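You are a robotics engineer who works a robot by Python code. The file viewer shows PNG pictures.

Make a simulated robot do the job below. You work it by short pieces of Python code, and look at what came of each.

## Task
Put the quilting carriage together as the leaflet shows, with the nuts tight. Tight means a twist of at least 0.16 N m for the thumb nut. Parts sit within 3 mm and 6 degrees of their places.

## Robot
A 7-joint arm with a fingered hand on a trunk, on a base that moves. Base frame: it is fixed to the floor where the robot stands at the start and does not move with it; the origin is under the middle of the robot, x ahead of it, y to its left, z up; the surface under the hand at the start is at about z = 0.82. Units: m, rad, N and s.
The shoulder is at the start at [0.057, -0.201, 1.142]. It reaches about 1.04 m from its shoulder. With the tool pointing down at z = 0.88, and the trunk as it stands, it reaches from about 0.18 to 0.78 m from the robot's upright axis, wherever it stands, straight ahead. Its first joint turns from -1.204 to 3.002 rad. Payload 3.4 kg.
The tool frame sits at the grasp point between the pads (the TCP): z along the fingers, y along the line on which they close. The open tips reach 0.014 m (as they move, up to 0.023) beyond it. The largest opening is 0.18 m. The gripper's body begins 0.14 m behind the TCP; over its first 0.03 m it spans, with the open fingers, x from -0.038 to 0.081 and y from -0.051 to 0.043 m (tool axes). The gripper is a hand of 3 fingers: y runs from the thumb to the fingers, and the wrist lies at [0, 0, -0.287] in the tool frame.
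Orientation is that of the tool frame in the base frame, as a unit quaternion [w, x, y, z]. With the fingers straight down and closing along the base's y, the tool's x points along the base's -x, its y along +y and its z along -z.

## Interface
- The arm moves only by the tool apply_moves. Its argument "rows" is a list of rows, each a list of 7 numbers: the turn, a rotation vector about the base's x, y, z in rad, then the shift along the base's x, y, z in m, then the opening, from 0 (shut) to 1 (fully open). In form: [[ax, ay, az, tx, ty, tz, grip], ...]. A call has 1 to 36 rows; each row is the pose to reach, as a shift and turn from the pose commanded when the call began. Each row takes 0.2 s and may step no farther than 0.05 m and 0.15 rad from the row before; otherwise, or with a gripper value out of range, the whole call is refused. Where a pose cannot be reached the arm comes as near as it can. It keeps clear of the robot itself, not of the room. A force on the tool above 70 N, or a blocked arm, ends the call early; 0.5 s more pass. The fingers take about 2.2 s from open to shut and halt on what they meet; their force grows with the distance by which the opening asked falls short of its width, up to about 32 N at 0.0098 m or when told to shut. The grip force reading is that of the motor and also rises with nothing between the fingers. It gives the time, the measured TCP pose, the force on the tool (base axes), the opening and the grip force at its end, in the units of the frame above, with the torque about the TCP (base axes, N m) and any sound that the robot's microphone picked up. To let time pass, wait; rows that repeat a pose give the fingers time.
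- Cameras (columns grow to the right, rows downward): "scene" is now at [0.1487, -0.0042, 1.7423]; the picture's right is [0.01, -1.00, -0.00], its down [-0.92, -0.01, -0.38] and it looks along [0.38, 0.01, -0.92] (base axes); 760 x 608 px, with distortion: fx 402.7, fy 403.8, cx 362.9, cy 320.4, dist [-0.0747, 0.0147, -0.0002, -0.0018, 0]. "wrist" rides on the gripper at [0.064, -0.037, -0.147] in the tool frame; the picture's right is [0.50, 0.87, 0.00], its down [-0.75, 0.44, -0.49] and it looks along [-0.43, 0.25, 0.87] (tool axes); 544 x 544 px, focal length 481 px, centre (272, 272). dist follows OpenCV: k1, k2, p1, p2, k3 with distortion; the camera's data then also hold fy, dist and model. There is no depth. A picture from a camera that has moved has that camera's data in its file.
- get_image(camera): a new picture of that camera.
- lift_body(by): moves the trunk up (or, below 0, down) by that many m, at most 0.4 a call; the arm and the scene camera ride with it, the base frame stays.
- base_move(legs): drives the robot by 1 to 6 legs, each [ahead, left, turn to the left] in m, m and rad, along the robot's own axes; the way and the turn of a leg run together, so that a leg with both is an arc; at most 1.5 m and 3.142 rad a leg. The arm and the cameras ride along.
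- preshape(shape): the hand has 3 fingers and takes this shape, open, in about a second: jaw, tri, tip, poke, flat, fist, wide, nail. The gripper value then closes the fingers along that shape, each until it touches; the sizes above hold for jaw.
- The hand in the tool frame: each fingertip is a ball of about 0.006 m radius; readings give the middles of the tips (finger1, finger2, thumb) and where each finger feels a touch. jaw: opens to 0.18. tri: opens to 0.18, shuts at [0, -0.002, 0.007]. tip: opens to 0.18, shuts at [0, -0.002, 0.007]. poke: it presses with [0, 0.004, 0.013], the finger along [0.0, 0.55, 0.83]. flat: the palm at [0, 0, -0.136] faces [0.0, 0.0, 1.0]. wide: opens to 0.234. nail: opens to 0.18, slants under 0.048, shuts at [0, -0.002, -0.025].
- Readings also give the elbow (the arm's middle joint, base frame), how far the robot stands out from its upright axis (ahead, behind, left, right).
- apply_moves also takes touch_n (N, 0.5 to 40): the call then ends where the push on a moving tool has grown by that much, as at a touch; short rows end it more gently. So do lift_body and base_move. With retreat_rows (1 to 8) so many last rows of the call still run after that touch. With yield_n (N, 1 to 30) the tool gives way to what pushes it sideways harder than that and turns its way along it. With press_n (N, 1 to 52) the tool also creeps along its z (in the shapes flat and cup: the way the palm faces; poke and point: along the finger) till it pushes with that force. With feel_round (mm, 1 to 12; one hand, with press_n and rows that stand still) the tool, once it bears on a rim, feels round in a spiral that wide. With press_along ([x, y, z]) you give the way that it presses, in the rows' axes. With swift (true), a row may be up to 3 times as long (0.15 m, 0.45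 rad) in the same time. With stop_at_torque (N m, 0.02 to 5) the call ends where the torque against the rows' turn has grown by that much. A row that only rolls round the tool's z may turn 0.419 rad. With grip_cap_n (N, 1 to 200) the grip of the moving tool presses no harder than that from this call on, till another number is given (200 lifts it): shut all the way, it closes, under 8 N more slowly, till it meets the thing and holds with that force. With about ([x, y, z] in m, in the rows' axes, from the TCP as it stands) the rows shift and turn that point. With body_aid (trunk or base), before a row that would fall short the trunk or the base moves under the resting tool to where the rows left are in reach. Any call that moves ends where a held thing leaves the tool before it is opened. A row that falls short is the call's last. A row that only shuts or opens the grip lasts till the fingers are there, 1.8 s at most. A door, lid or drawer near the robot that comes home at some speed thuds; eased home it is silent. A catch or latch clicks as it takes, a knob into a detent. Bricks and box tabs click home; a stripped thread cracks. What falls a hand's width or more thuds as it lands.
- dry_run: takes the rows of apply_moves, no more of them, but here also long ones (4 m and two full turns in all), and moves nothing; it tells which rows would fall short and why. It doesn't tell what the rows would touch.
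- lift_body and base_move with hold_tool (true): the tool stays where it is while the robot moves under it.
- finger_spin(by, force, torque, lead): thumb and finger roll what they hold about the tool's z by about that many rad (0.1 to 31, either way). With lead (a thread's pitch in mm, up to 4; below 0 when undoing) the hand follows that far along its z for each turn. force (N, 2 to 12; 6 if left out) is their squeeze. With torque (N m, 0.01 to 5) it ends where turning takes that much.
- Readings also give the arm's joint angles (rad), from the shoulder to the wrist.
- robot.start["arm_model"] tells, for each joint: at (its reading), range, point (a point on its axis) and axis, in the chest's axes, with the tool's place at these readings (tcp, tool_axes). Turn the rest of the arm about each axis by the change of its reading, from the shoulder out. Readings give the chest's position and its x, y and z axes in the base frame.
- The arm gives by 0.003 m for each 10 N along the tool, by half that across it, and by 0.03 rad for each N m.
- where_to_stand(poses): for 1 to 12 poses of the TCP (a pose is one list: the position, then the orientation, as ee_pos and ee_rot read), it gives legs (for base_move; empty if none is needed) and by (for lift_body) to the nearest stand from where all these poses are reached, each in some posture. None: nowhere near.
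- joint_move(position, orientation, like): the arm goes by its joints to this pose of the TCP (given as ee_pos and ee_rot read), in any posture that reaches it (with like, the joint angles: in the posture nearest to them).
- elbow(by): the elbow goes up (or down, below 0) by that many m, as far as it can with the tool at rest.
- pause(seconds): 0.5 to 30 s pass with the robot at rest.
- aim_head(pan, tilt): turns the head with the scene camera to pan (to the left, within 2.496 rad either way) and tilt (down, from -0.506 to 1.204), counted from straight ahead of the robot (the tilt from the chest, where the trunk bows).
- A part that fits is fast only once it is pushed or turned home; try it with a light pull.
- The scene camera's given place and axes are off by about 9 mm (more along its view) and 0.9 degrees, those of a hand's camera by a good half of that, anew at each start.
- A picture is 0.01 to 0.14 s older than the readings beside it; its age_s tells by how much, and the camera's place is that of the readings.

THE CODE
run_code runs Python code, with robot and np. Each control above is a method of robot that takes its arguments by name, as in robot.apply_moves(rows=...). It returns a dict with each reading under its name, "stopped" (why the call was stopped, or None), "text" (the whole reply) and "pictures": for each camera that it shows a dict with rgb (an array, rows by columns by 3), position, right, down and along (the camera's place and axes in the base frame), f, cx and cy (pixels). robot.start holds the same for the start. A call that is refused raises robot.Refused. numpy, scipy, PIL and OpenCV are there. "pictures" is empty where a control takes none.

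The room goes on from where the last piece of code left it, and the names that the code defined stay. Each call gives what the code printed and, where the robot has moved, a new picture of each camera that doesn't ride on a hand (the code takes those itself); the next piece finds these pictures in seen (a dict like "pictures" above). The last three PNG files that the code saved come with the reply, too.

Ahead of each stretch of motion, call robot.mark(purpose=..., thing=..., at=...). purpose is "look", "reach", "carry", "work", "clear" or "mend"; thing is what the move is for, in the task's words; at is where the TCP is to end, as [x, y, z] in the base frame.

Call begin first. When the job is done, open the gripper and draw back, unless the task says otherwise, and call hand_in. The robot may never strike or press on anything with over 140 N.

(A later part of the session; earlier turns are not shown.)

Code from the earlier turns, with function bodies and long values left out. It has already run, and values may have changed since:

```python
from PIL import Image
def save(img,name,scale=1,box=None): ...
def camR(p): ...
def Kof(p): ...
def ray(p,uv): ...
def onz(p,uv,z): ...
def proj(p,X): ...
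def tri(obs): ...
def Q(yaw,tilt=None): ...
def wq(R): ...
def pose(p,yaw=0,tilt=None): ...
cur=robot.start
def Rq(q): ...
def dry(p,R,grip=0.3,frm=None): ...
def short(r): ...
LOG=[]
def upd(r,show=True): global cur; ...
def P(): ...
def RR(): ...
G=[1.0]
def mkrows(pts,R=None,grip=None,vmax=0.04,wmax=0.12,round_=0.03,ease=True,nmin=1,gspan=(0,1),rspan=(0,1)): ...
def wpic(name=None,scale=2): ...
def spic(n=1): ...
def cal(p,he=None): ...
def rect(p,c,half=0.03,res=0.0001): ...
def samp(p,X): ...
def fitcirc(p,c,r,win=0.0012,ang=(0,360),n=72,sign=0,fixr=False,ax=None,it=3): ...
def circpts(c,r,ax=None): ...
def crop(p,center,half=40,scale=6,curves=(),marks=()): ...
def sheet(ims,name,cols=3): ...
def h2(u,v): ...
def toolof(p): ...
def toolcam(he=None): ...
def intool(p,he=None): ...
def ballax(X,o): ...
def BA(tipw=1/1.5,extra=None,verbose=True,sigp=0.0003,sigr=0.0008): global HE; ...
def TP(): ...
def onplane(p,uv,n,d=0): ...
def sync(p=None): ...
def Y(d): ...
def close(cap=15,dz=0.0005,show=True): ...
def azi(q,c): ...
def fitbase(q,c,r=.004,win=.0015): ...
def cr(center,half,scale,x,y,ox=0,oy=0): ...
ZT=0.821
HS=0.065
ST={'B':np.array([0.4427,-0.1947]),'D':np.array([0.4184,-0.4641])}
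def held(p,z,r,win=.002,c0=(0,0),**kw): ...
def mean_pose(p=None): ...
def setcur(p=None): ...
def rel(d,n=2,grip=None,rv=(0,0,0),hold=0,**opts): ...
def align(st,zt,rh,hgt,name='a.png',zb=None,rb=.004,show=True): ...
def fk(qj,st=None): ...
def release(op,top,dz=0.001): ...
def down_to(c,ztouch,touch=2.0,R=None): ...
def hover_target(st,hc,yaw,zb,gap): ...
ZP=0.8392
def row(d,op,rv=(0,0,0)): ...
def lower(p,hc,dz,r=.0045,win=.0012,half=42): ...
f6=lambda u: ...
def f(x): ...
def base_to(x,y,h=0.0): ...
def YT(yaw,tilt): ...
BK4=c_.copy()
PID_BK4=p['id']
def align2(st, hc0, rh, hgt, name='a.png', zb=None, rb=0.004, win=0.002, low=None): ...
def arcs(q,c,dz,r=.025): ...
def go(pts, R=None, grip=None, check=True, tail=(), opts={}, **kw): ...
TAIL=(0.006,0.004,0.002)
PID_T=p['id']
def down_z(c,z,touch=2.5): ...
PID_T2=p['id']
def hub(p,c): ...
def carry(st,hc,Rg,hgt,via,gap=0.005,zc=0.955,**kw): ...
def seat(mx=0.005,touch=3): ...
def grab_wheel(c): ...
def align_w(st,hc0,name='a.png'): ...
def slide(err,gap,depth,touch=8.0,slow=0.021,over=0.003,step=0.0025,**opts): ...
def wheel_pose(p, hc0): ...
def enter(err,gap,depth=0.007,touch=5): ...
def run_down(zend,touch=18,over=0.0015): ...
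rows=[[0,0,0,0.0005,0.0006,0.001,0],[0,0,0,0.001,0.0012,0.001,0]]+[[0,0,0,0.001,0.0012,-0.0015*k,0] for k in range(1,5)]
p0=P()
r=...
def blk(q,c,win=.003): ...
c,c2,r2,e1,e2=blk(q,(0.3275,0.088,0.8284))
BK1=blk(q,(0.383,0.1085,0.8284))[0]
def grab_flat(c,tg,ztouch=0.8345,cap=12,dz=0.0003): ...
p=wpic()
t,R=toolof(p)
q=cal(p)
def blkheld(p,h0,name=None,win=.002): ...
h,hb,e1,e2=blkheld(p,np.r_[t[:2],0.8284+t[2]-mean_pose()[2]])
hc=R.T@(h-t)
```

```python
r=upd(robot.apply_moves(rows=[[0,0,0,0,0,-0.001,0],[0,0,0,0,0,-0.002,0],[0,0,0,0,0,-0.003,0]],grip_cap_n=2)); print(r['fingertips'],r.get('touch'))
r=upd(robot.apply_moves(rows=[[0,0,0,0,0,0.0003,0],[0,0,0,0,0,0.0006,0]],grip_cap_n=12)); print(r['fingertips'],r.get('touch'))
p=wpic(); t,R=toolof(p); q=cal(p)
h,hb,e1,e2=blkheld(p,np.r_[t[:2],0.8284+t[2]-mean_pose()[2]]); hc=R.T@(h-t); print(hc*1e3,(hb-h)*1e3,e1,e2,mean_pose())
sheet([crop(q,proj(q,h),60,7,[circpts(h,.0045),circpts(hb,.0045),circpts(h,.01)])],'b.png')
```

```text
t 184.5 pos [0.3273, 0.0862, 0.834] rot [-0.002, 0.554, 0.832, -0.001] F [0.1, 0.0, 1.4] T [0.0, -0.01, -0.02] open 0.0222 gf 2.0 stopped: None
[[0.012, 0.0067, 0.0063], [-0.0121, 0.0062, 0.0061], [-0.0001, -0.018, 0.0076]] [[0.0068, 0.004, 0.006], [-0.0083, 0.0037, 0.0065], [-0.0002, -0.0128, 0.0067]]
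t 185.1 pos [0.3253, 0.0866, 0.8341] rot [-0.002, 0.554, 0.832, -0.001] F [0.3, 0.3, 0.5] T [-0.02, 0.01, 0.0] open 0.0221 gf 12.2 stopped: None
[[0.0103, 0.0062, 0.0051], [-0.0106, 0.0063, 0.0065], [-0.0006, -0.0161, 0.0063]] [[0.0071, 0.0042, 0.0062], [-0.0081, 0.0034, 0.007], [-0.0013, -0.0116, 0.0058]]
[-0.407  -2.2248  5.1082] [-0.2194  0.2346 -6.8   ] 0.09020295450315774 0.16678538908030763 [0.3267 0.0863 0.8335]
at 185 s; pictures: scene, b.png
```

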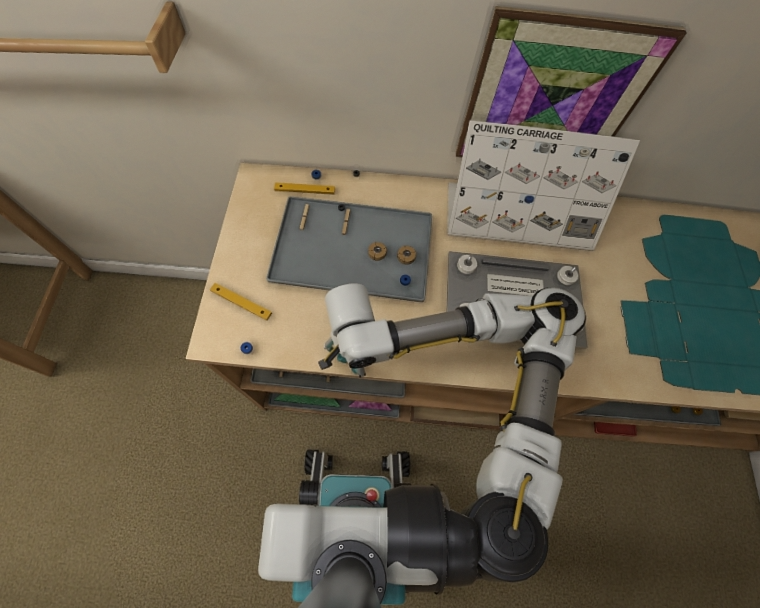

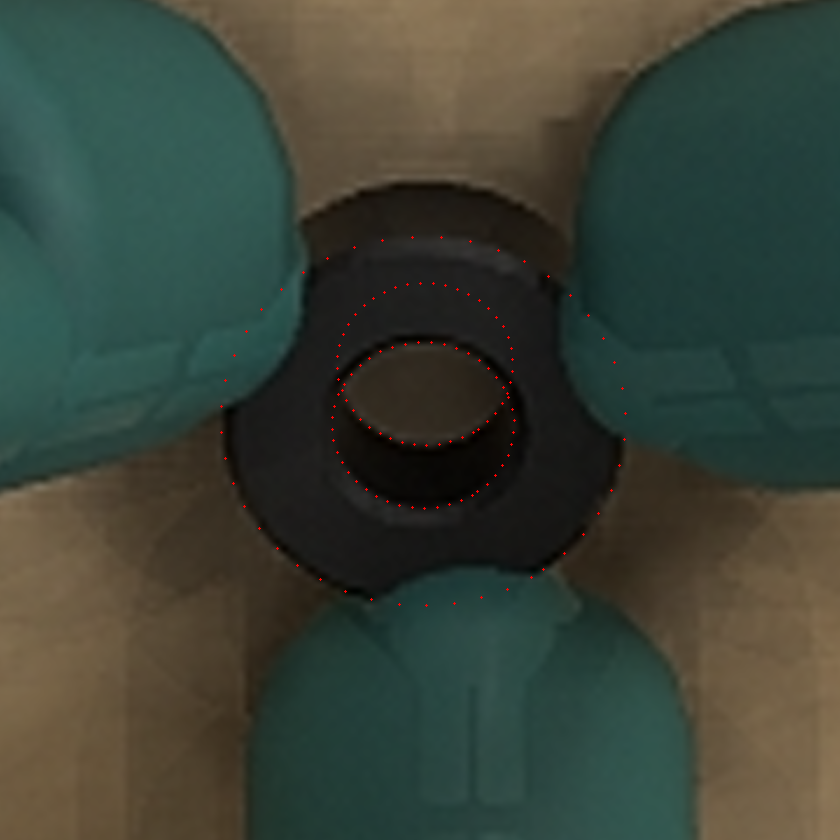

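```python
ZW=0.8692
def align_k(st,hc0,name='a.png'):
    p=wpic(); q=cal(p); t,R=toolof(p); dz=(mean_pose()-t)[2]
    h,hb,e1,e2=blkheld(p,t+R@hc0); 
    c0=np.r_[ST[st],ZW-dz]; a=azi(q,c0)
    c,r_,e=fitcirc(q,c0,.01095,win=.002,ang=(a-60,a+60),n=40,fixr=True,sign=1)
    part=(h+hb)/2; part[2]=hb[2]-0.0006
    ev=(c-part)[:2]; em=ST[st]-part[:2]-(mean_pose()-t)[:2]; gap=part[2]+dz-ZP-HS
    print('tcp',t,'hole',R.T@(h-t)*1e3,'low',(hb-h)[:2]*1e3,round(e1,2),round(e2,2),'hub',c,round(e,2),'gap mm',round(gap*1e3,1),'err vis',ev*1e3,'err map',em*1e3)
    sheet([crop(q,proj(q,part+[0,0,-.015]),75,6,[circpts(c,r_),circpts(h,.0045),circpts(hb,.0045),circpts(np.r_[c[:2],ZP+HS-dz],.003)])],name)
    return 0.7*ev+0.3*em,gap
setcur()
robot.mark(purpose='carry',thing='black spacer',at=[0.419,-0.464,0.882])
def carry(st,hc,Rg,hgt,via,gap=0.013,zc=0.955,first=0.06,**kw):
    global TG
    tg=np.r_[ST[st],ZP+HS+gap+hgt]-Rg.apply(hc); p0=P(); TG=tg
    pts=[p0+[0,0,first]]+list(via)+[np.r_[tg[:2],max(zc,tg[2]+0.02)],tg]
    return go(pts,Rg,round_=0.04,vmax=0.047,tail=(0.005,0.003),rspan=(0.1,0.9),**kw)
r=carry('D',hc,Y(-67),.0074,[(0.385,-0.06,0.955)])
print(r['fingertips'],r.get('touch'))
err,gap=align_k('D',hc)
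```

```text
t 189.2 pos [0.4211, -0.4633, 0.9309] rot [-0.001, 0.552, 0.834, -0.001] F [-0.2, -0.2, -0.4] T [-0.01, 0.0, 0.0] open 0.0222 gf 11.6 stopped: None
   off target mm [ 0.511  -0.344   1.1918]
[[0.0111, 0.0063, 0.0067], [-0.0101, 0.0063, 0.0045], [-0.0006, -0.0161, 0.0063]] [[0.0068, 0.0043, 0.006], [-0.0085, 0.0034, 0.0066], [-0.0011, -0.0127, 0.0065]]
tcp [ 0.4203 -0.4628  0.9313] hole [-0.5525 -2.1937  5.1083] low [-0.0523  0.1317] 0.15 0.07 hub [ 0.4173 -0.4634  0.8694] 0.17 gap mm 14.4 err vis [-1.1158  0.6642] err map [-0.1597  0.1524]
at 189 s; pictures: scene, a.png
```

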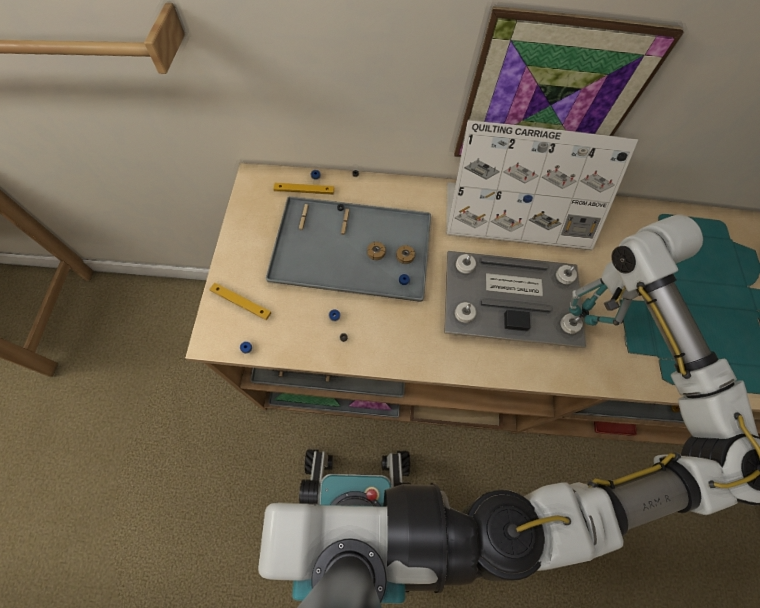

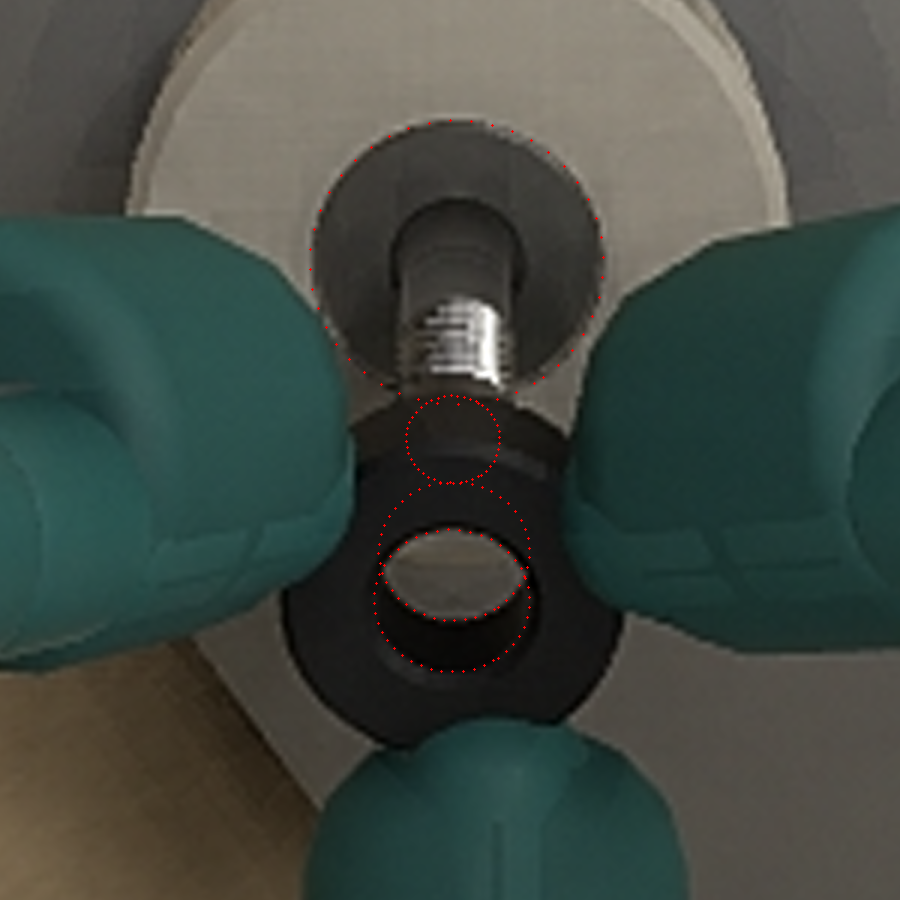

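```python
def approach(err,gap,to=0.003):
    off=mean_pose()[:2]-TG[:2]; e=err+0.6*off; dz=gap-to
    rows=[[0,0,0,float(e[0]),float(e[1]),-float(dz*f),G[0]] for f in (0.35,0.65,0.87,1.0)]
    return upd(robot.apply_moves(rows=rows,touch_n=4))
approach(err,gap)
err,gap=align_k('D',hc)
if np.linalg.norm(err)<0.0016:
    d=slide(err,gap,ZP+HS-ZW,touch=7,step=0.002,slow=0.02)
    p=wpic(); sheet([crop(p,(275,250),90,5)],'b.png'); print(cur['fingertips'])
```

```text
t 190.5 pos [0.4207, -0.4629, 0.9185] rot [-0.001, 0.552, 0.834, -0.001] F [-0.2, 0.2, -0.1] T [-0.01, 0.01, -0.01] open 0.0232 gf 12.2 stopped: None
tcp [ 0.4213 -0.4628  0.9177] hole [-0.6845 -1.6216  5.1062] low [-0.5371 -0.1058] 0.14 0.09 hub [ 0.4182 -0.4645  0.8688] 0.15 gap mm 1.4 err vis [-1.5667 -0.3655] err map [-0.8003 -0.0184]
t 194.2 pos [0.4182, -0.4631, 0.8812] rot [-0.001, 0.552, 0.834, 0.0] F [0.3, 1.2, 4.2] T [0.04, -0.02, 0.02] open 0.0236 gf 11.8 stopped: None
sank mm 36.9 expected 36.4
[[0.0101, 0.0063, 0.0059], [-0.0112, 0.0065, 0.006], [0.0005, -0.0156, 0.0046]]
at 194 s; pictures: scene, a.png, b.png
```

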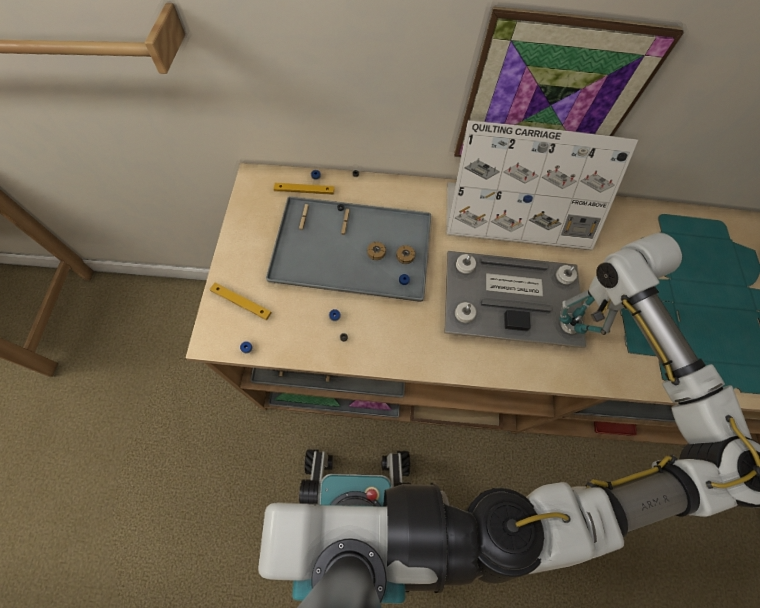

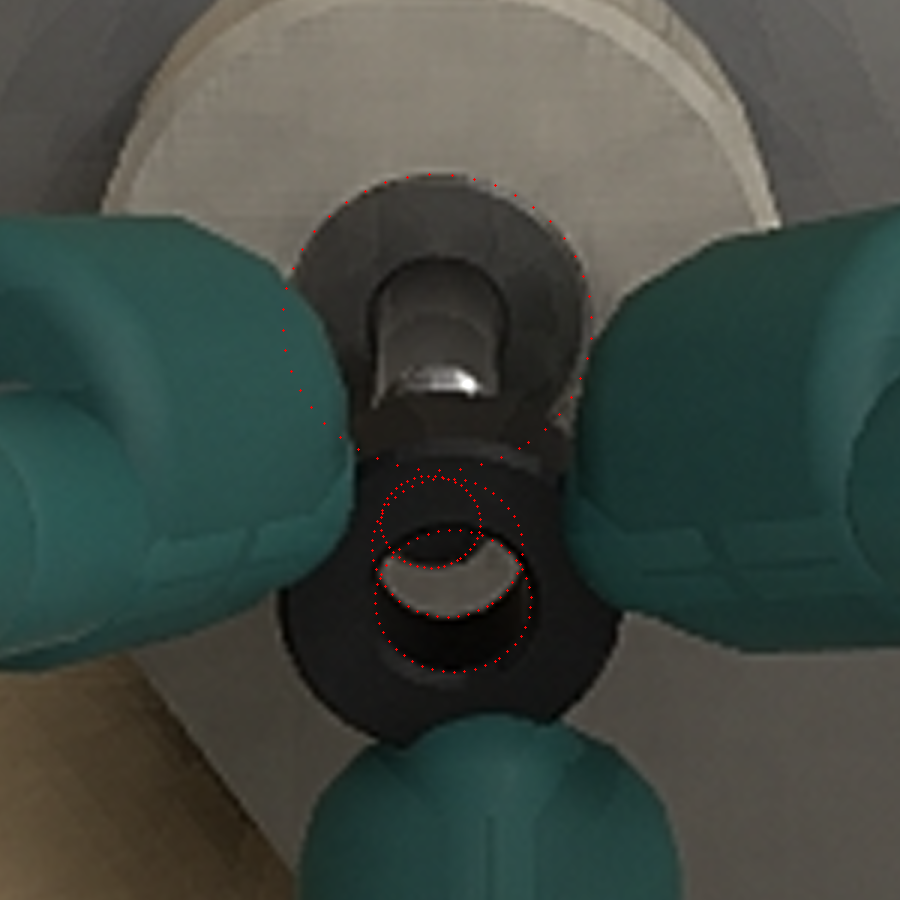

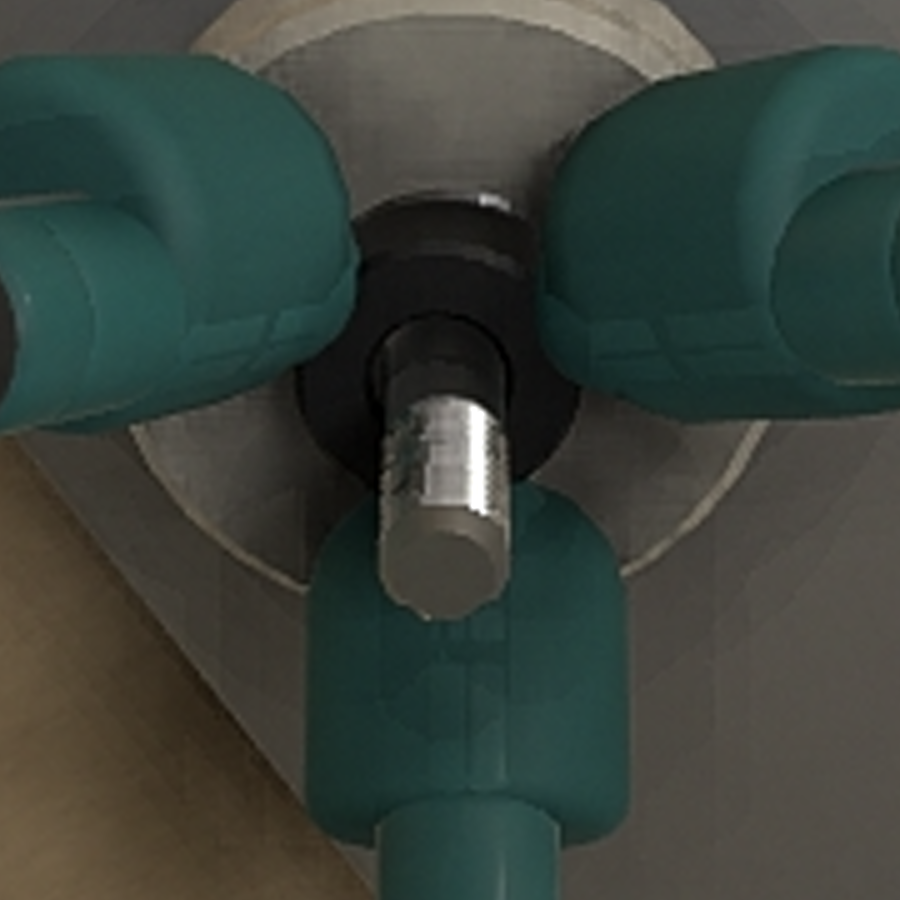

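```python
ST['D']=np.array([0.4181,-0.4641])
robot.mark(purpose='clear',thing='black spacer',at=[0.418,-0.463,0.94])
release(0.034,None,dz=0.0025)
robot.mark(purpose='reach',thing='black spacer',at=[0.383,0.108,0.8345])
p0=P(); tg=(0.383,0.108,0.858)
r=go([(p0[0],p0[1],0.96),(0.395,-0.08,0.955),(0.384,0.095,0.92),tg],Y(-67),round_=0.03,vmax=0.048,tail=TAIL)
p=wpic('c.png'); q=cal(p)
c,c2,r2,e1,e2=blk(q,(0.383,0.108,0.8284)); print(c,c2,r2,e1,e2)
```

```text
t 195.2 pos [0.4186, -0.4635, 0.8812] rot [-0.001, 0.552, 0.834, -0.001] F [-0.3, 0.0, 1.2] T [0.0, -0.01, -0.01] open 0.0309 gf 0.0 stopped: None
touch [[0.0134, 0.0086, 0.0126], [-0.0148, 0.008, 0.0135], None]
t 199.5 pos [0.3843, 0.1083, 0.8569] rot [0.0, 0.552, 0.834, 0.003] F [-0.2, -0.2, 1.6] T [0.01, -0.01, 0.0] open 0.0345 gf 0.0 stopped: None
   off target mm [ 1.3  0.3 -1.1]
[0.3837 0.1067 0.8284] [0.3837 0.1067 0.8284] 0.0045006818747025746 0.11795561073988851 0.1669388418390274
at 199 s; pictures: scene, c.png
```

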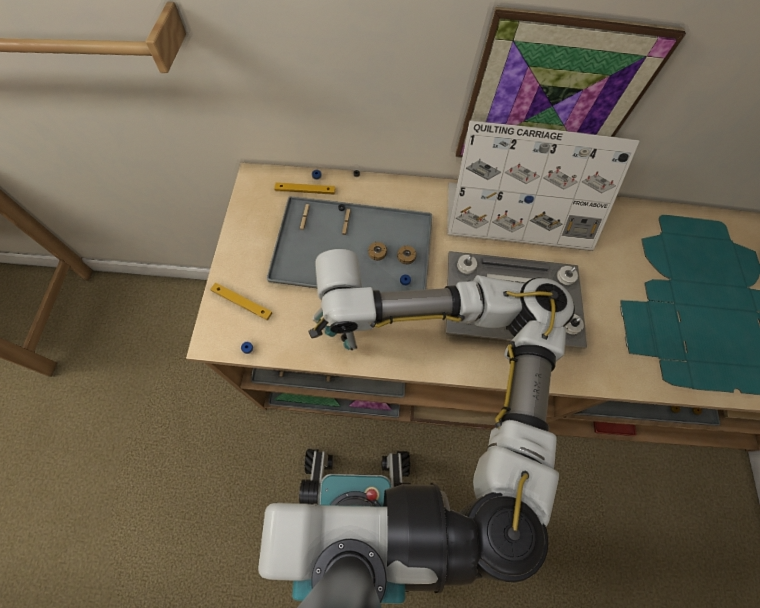

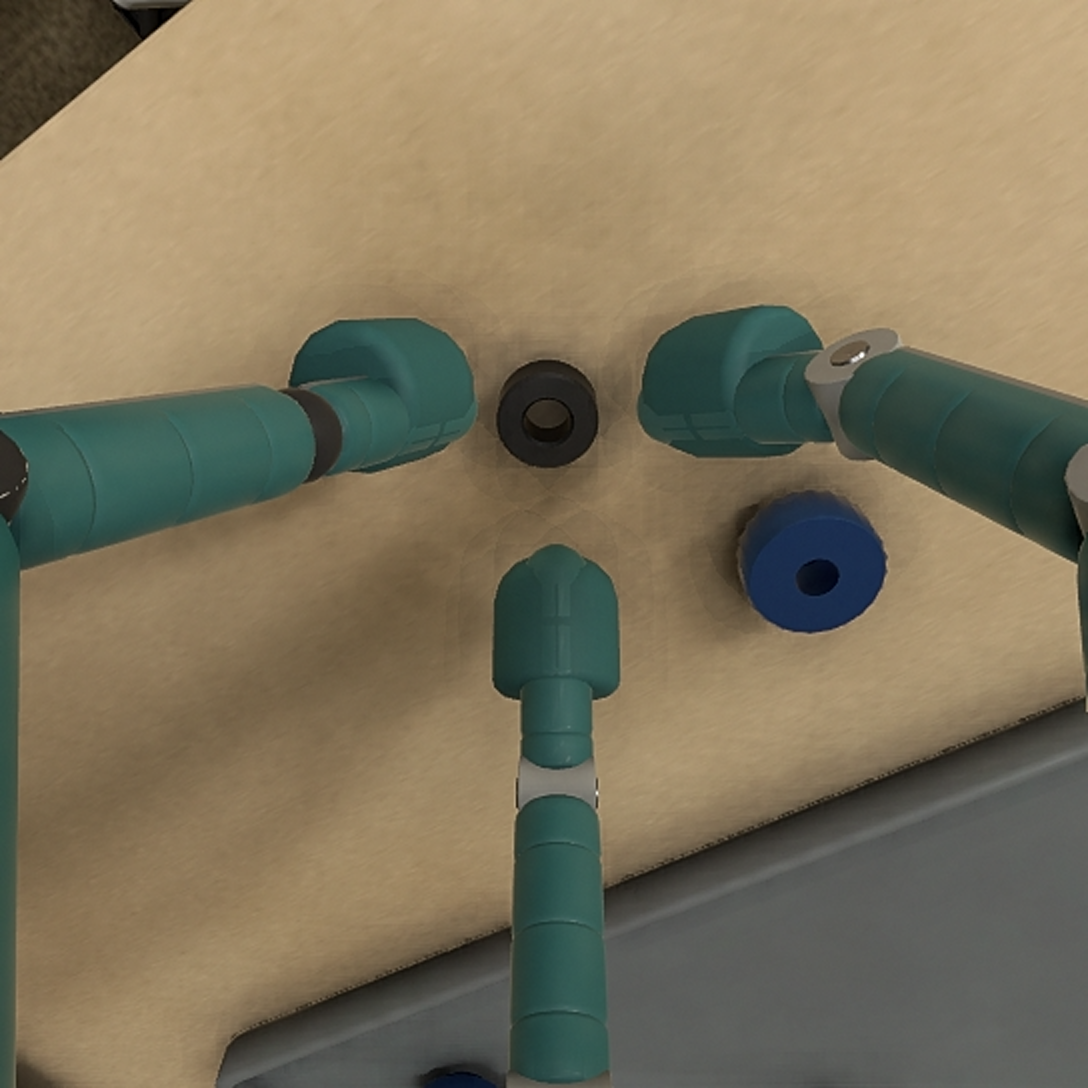

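```python
PID_N1b=p['id']
def close_low(cap=12,push=0.002):
    r=upd(robot.apply_moves(rows=[[0,0,0,0,0,0,0.0],[0,0,0,0,0,-push/2,0],[0,0,0,0,0,-push,0]],grip_cap_n=3)); G[0]=0.0; print(r['fingertips'],r.get('touch'))
    r=upd(robot.apply_moves(rows=[[0,0,0,0,0,0.0003,0],[0,0,0,0,0,0.0006,0]],grip_cap_n=cap)); print(r['fingertips'],r.get('touch'))
off=mean_pose()[:2]-np.array(tg[:2]); down_to(c[:2]+0.6*off,0.8345); close_low()
p=wpic(); t,R=toolof(p); q=cal(p)
h,hb,e1,e2=blkheld(p,np.r_[t[:2],0.8284+t[2]-mean_pose()[2]]); hc=R.T@(h-t); print(hc*1e3,(hb-h)*1e3,e1,e2,mean_pose())
sheet([crop(q,proj(q,h),60,7,[circpts(h,.0045),circpts(hb,.0045),circpts(h,.01)])],'b.png')
```

```text
t 201.7 pos [0.3838, 0.1061, 0.8345] rot [0.001, 0.552, 0.834, 0.003] F [0.4, 0.2, 0.8] T [-0.02, 0.02, -0.01] open 0.0322 gf 0.0 stopped: stopped in row 7: the force on the tool changed by as much as was asked; the commanded pose now lies on the row's line, as far along as the tool got
t 202.9 pos [0.3833, 0.1059, 0.8341] rot [0.001, 0.552, 0.834, 0.003] F [-0.5, -1.1, 5.6] T [-0.07, 0.12, 0.0] open 0.0162 gf 3.0 stopped: None
[[0.0128, 0.008, 0.0072], [-0.0111, 0.0072, 0.0065], [0.0003, -0.0146, 0.0079]] [[0.0096, 0.0063, 0.0076], [-0.009, 0.0055, 0.0093], [0.0007, -0.0128, 0.0115]]
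t 203.6 pos [0.3841, 0.1066, 0.8353] rot [0.001, 0.552, 0.834, 0.003] F [-0.8, -1.2, 2.5] T [-0.03, -0.01, -0.02] open 0.0166 gf 12.0 stopped: None
[[0.0135, 0.0068, 0.0069], [-0.0111, 0.0072, 0.0065], [-0.0002, -0.0118, 0.0058]] [[0.0096, 0.0058, 0.0062], [-0.0094, 0.0052, 0.0083], [0.0001, -0.009, 0.0062]]
[0.2332 1.6199 5.8845] [-0.402   0.1486 -6.8   ] 0.10619936417766099 0.12217300040280595 [0.3843 0.1074 0.8343]
at 204 s; pictures: scene, b.png
```

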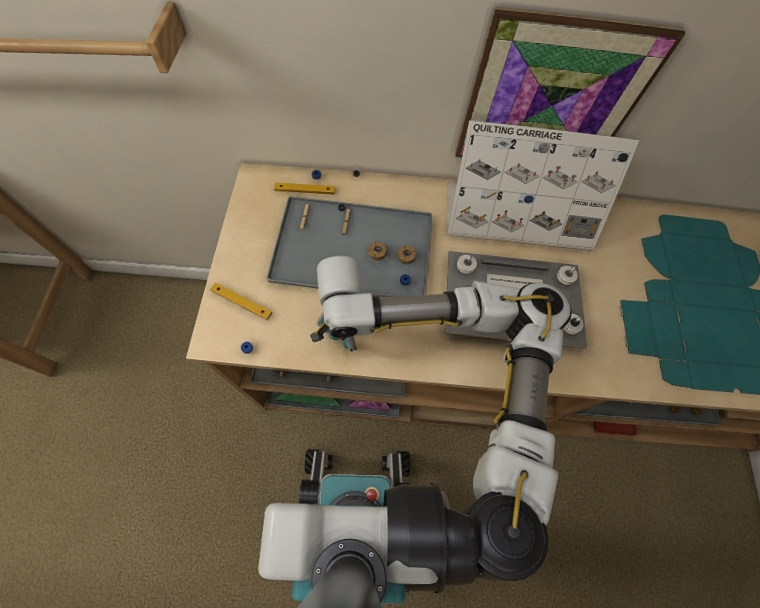

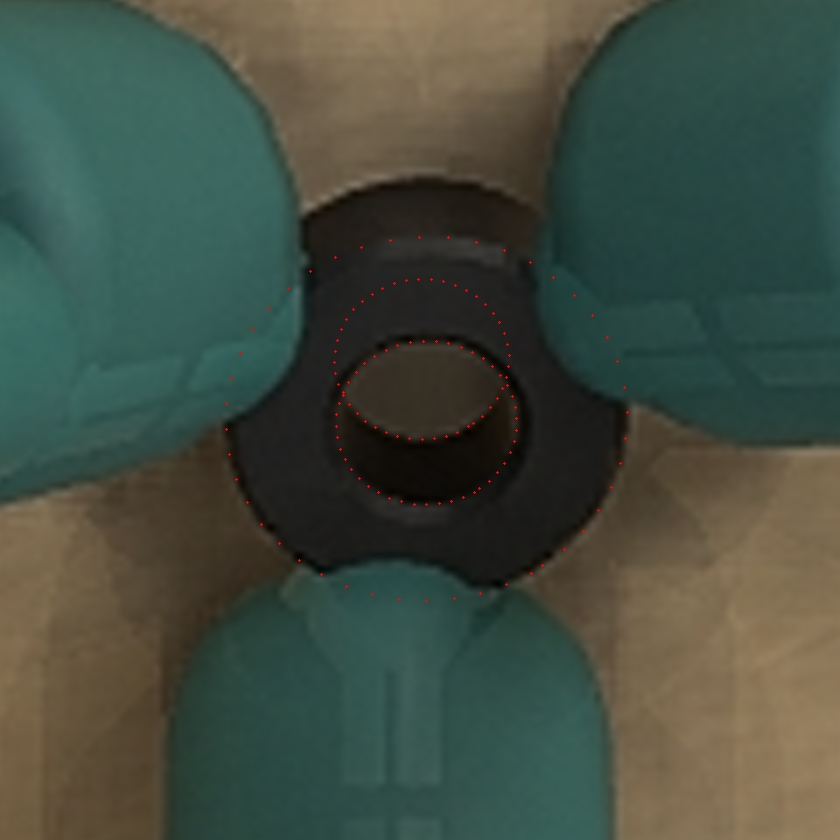

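```python
setcur()
robot.mark(purpose='carry',thing='black spacer',at=[0.558,-0.477,0.882])
r=carry('C',hc,Y(-67),.0074,[(0.43,-0.03,0.955)])
print(r['fingertips'],r.get('touch'))
err,gap=align_k('C',hc,'c.png')
assert np.linalg.norm(err)<0.005
approach(err,gap,to=0.004)
err,gap=align_k('C',hc)
if np.linalg.norm(err)<0.0016:
    d=slide(err,gap,ZP+HS-ZW,touch=7,step=0.002,slow=0.02)
    p=wpic(); sheet([crop(p,(275,250),90,5)],'b.png'); print(cur['fingertips'])
```

```text
t 208.6 pos [0.5555, -0.4775, 0.9287] rot [0.0, 0.551, 0.835, -0.001] F [-0.3, 1.1, 0.8] T [0.03, 0.02, -0.02] open 0.0167 gf 12.2 stopped: None
   off target mm [-0.7     0.3476 -1.7845]
[[0.0118, 0.0085, 0.007], [-0.0114, 0.0075, 0.0073], [-0.0002, -0.0118, 0.0058]] [[0.0093, 0.0069, 0.0065], [-0.0078, 0.006, 0.0064], [-0.0001, -0.0077, 0.006]]
tcp [ 0.5556 -0.4777  0.9298] hole [0.3535 2.4786 5.8832] low [-0.6319 -0.016 ] 0.15 0.05 hub [ 0.5568 -0.4765  0.8697] 0.17 gap mm 11.7 err vis [-0.6259 -0.0815] err map [ 0.215  -0.6896]
t 209.7 pos [0.5545, -0.4782, 0.9209] rot [-0.001, 0.551, 0.835, -0.001] F [-0.2, -0.3, -0.2] T [-0.02, 0.03, 0.01] open 0.0167 gf 11.7 stopped: None
tcp [ 0.5555 -0.4767  0.9219] hole [0.2634 2.7087 5.8834] low [-0.8806 -0.0505] 0.28 0.12 hub [ 0.5579 -0.475   0.8697] 0.14 gap mm 3.9 err vis [0.4116 0.4659] err map [ 0.6382 -0.8064]
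t 213.3 pos [0.555, -0.4792, 0.8815] rot [0.0, 0.551, 0.835, -0.001] F [-1.0, -0.5, 4.7] T [-0.02, 0.01, -0.02] open 0.016 gf 12.3 stopped: None
sank mm 39.9 expected 38.9
[[0.0118, 0.0085, 0.007], [-0.0127, 0.0066, 0.007], [0.0003, -0.0118, 0.0073]]
at 213 s; pictures: scene, c.png, a.png, b.png
```

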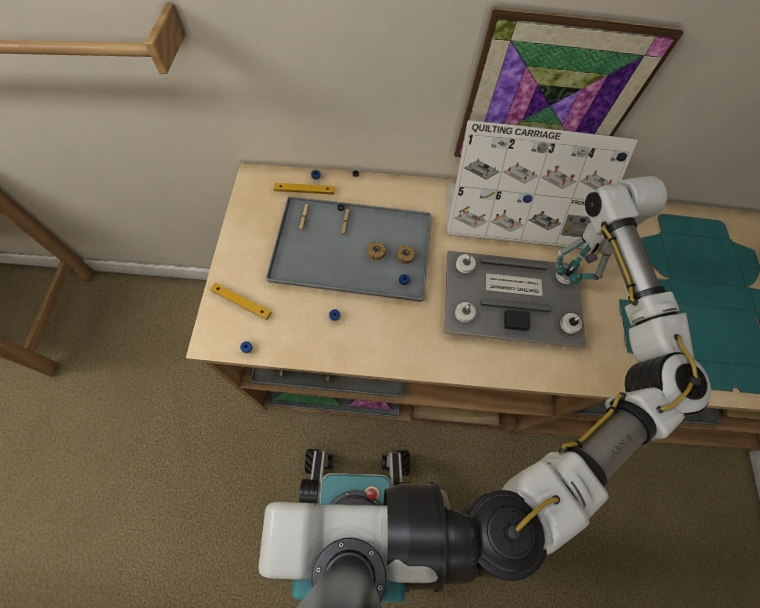

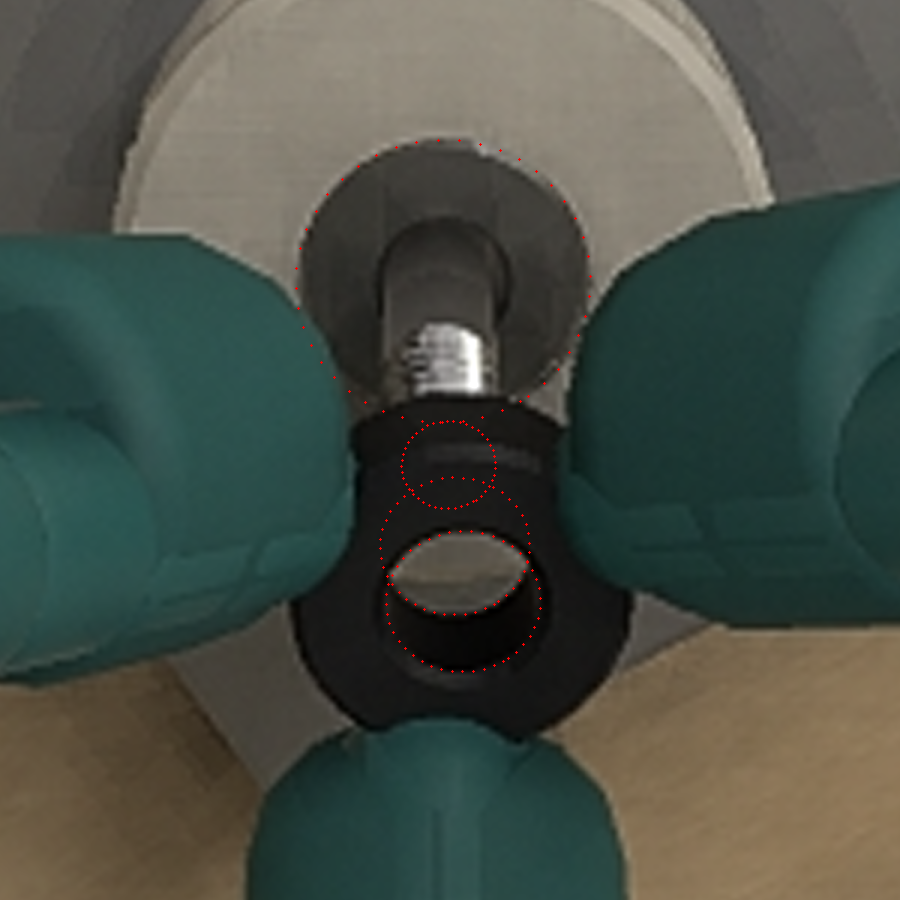

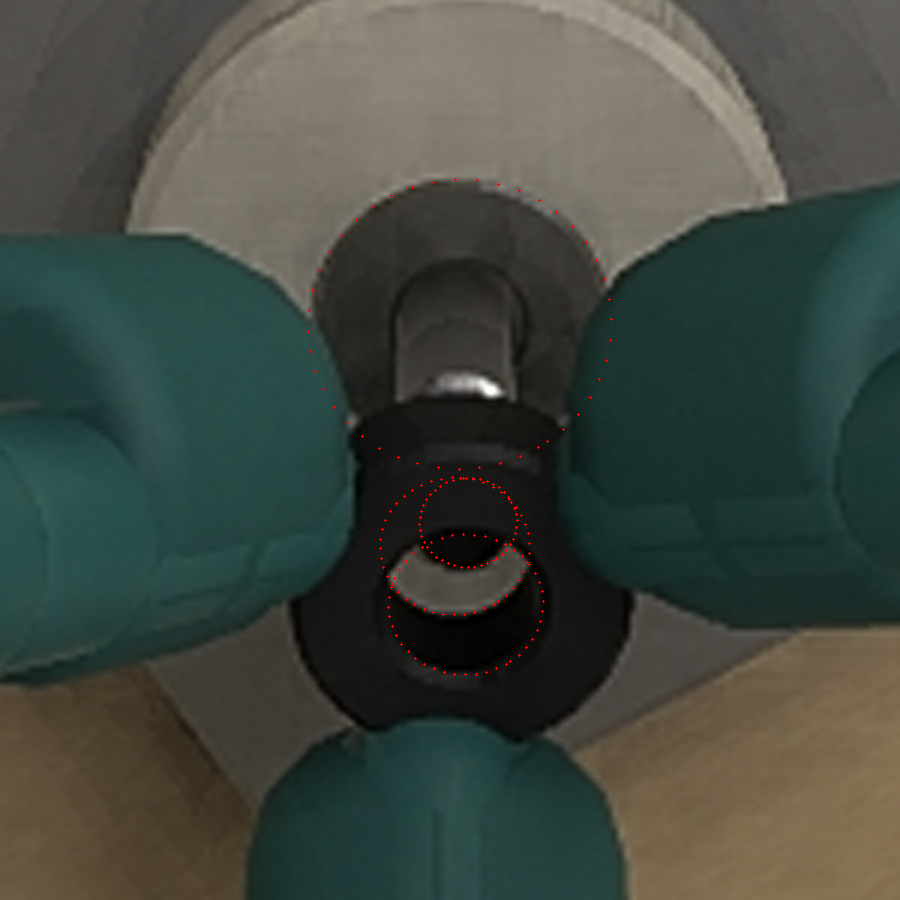

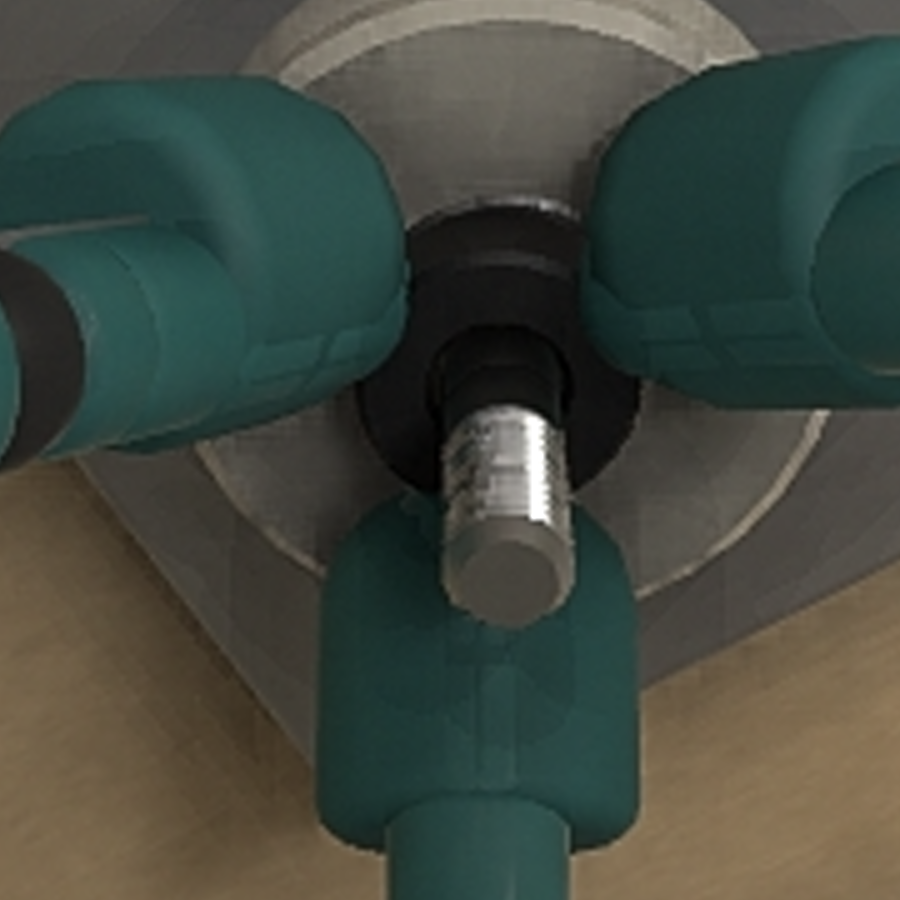

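```python
obs=[]
for i in (22,PID_T,PID_T2):
    q=cal(LOG[i]); a=azi(q,(0.777,0.13,.833)); 
    c_,r_,e=fitcirc(q,(0.7775,0.130,.833),.0046,win=.002); print(i,c_,r_,e); obs.append((q,proj(q,c_)))
print('bk3',tri(obs))
ims=[]
for i in (22,PID_T,PID_T2):
    im=rect(cal(LOG[i]),(0.777,0.13,.8335),0.05,0.0002).copy()
    ims.append(im)
Image.fromarray(np.hstack(ims)).save('a.png')
for i,uvs in [(22,[h2(1040,120),h2(900,310)]),(PID_T,[h2(760,650),h2(400,803)]),(23,[h2(300,100),h2(100,560)])]:
    print(i,'rim outer top',onz(cal(LOG[i]),uvs,.837))
for i,uv in [(PID_BK4,None),(PID_T,h2(782,985))]:
    q=cal(LOG[i]); c0=onz(q,uv,.8284) if uv else np.r_[BK4[:2],.8284]; c_,r_,e=fitcirc(q,c0,.0046,win=.002,ang=(20,200) if uv is None else (0,360)); print('bk4',c_,r_,e)
print('wall',onz(cal(LOG[PID_T]),[h2(622,1057),h2(815,980),h2(1085,876)],ZT))
sheet([crop(LOG[22],h2(1008,110),45,10),crop(LOG[PID_T2],h2(680,730),45,10)],'b.png',2)
```

```text
22 [0.7776 0.13   0.833 ] 0.004705806327031019 0.2098698888651352
30 [0.7795 0.1302 0.833 ] 0.004492594595144055 0.24224226429318102
31 [0.7782 0.1313 0.833 ] 0.004450336555545579 0.23749970433265044
bk3 [0.7788 0.1304 0.8324]
22 rim outer top [[0.7862 0.1292 0.837 ]
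 [0.782  0.0749 0.837 ]]
30 rim outer top [[0.7958 0.1519 0.837 ]
 [0.7818 0.0534 0.837 ]]
23 rim outer top [[ 0.789   0.0805  0.837 ]
 [ 0.778  -0.0229  0.837 ]]
bk4 [0.9125 0.0924 0.8284] 0.004859951877372263 0.1204801244528379
bk4 [0.9133 0.0907 0.8284] 0.0043726367861109125 0.15578674855701502
wall [[0.9231 0.0254 0.821 ]
 [0.9269 0.0968 0.821 ]
 [0.9329 0.1826 0.821 ]]
at 213 s; pictures: a.png, b.png
```

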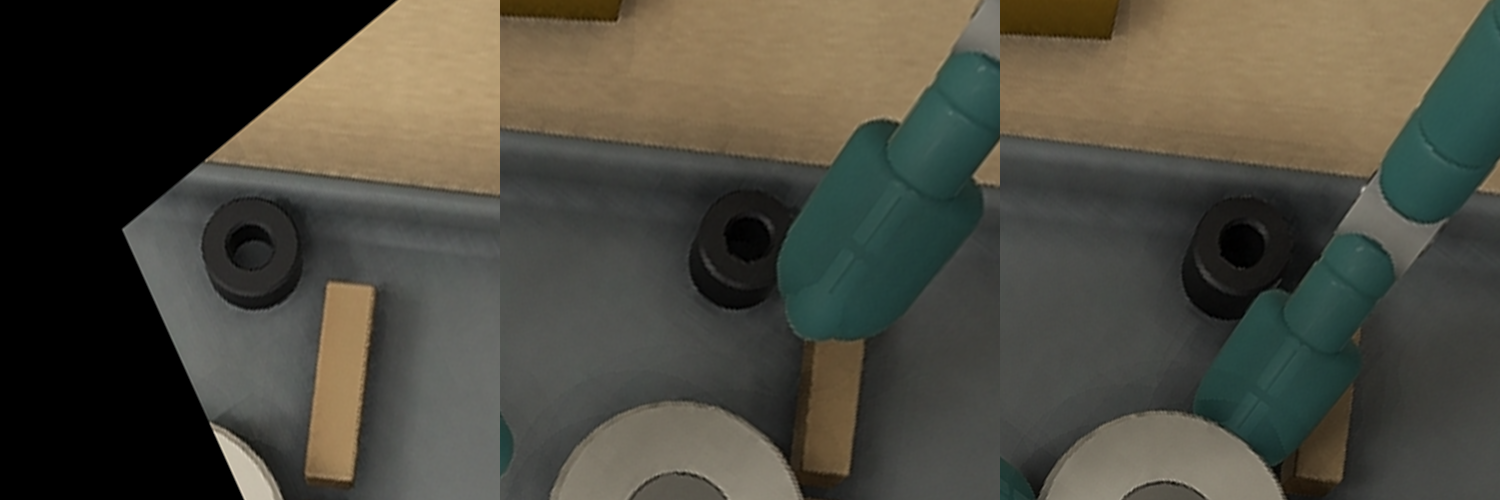

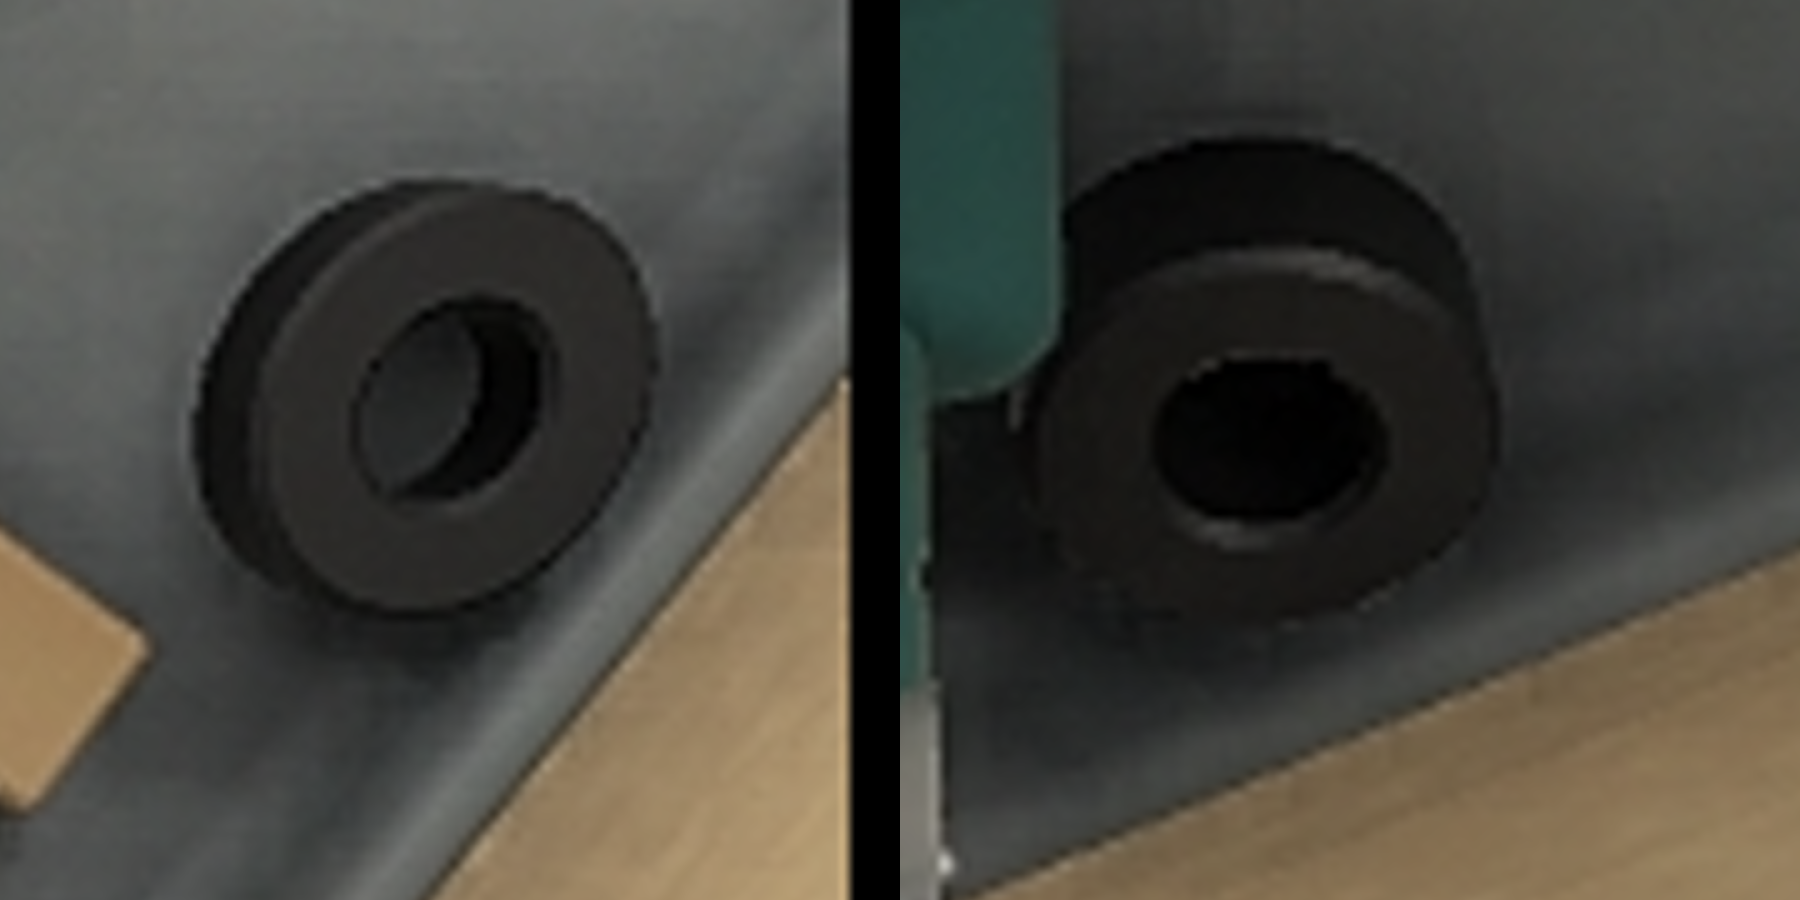

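```python
robot.mark(purpose='clear',thing='black spacer',at=[0.555,-0.479,0.95])
release(0.034,None,dz=0.003)
robot.mark(purpose='reach',thing='black spacer',at=[0.817,0.10,0.845])
p0=P()
r=go([(p0[0],p0[1],0.97),(0.585,-0.17,1.0)],Y(-35),grip=1.0,round_=0.04,vmax=0.045,rspan=(0.15,1),gspan=(0.25,1))
r=base_to(0.04,0.36)
r=upd(robot.lift_body(by=-0.07)); print(r['text'])
p=wpic('c.png')
tc=toolcam(); n2=np.array([0.5,0.866,0])
for nm,uv in [('joint',(556,992)),('padback',(556,950))]:
    X=onplane(tc,h2(*uv),n2); print(nm,np.hypot(X[0],X[1]),X[2])
```

```text
t 214.3 pos [0.5553, -0.478, 0.8818] rot [0.0, 0.551, 0.835, -0.001] F [-0.3, -0.8, -0.1] T [0.02, 0.0, 0.0] open 0.0335 gf 0.0 stopped: None
t 217.2 pos [0.5862, -0.1702, 1.002] rot [-0.002, 0.302, 0.953, -0.001] F [1.3, -0.1, 0.5] T [-0.01, -0.02, 0.01] open 0.1465 gf 0.0 stopped: None
   off target mm [ 1.2 -0.2  2. ]
t 219.9 pos [0.7056, 0.1174, 1.0023] rot [-0.001, 0.299, 0.954, 0.0] F [-0.2, -0.1, 0.3] T [-0.01, 0.0, -0.02] open 0.18 gf 0.1 stopped: None
[0.0387, 0.357, 0.002] [0.0736, 0.3529, 1.166]
t 221.3 pos [0.705, 0.1164, 0.9341] rot [-0.001, 0.298, 0.955, 0.002] F [0.8, -0.9, -0.4] T [0.0, -0.01, 0.02] open 0.18 gf 0.0 stopped: None
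t: 221.3
ee_pos: [0.705, 0.1164, 0.9341]
ee_rot: [-0.001, 0.298, 0.955, 0.002]
force: [0.8, -0.9, -0.4]
wrist_torque: [0.0, -0.01, 0.02]
opening: 0.18
grip_force: 0.0
shape: tip
fingertips: [[0.0846, 0.0475, 0.0076], [-0.0844, 0.0481, 0.0067], [0.0002, -0.0974, 0.0064]]
joint angles: [1.648, 0.709, -1.056, 1.656, 1.511, -2.014, -0.054]
elbow: [0.4256, -0.0739, 1.074]
trunk travel left (down, up): [-0.202, 0.34]
robot x, y, heading: [0.0389, 0.3566, 0.002]
stands out: [0.769, 0.282, 0.267, 0.52]
chest position: [0.0997, 0.3524, 1.0959]
chest axes: [[0.9813, 0.0004, -0.1927], [0.0005, 1.0, 0.0044], [0.1927, -0.0045, 0.9812]]
head pan, tilt: [0.014, 1.175]
joint 0.06728083580609787 -0.04742273512690229
padback 0.06321184668869032 -0.04273130604429429
at 221 s; pictures: scene, c.png
```

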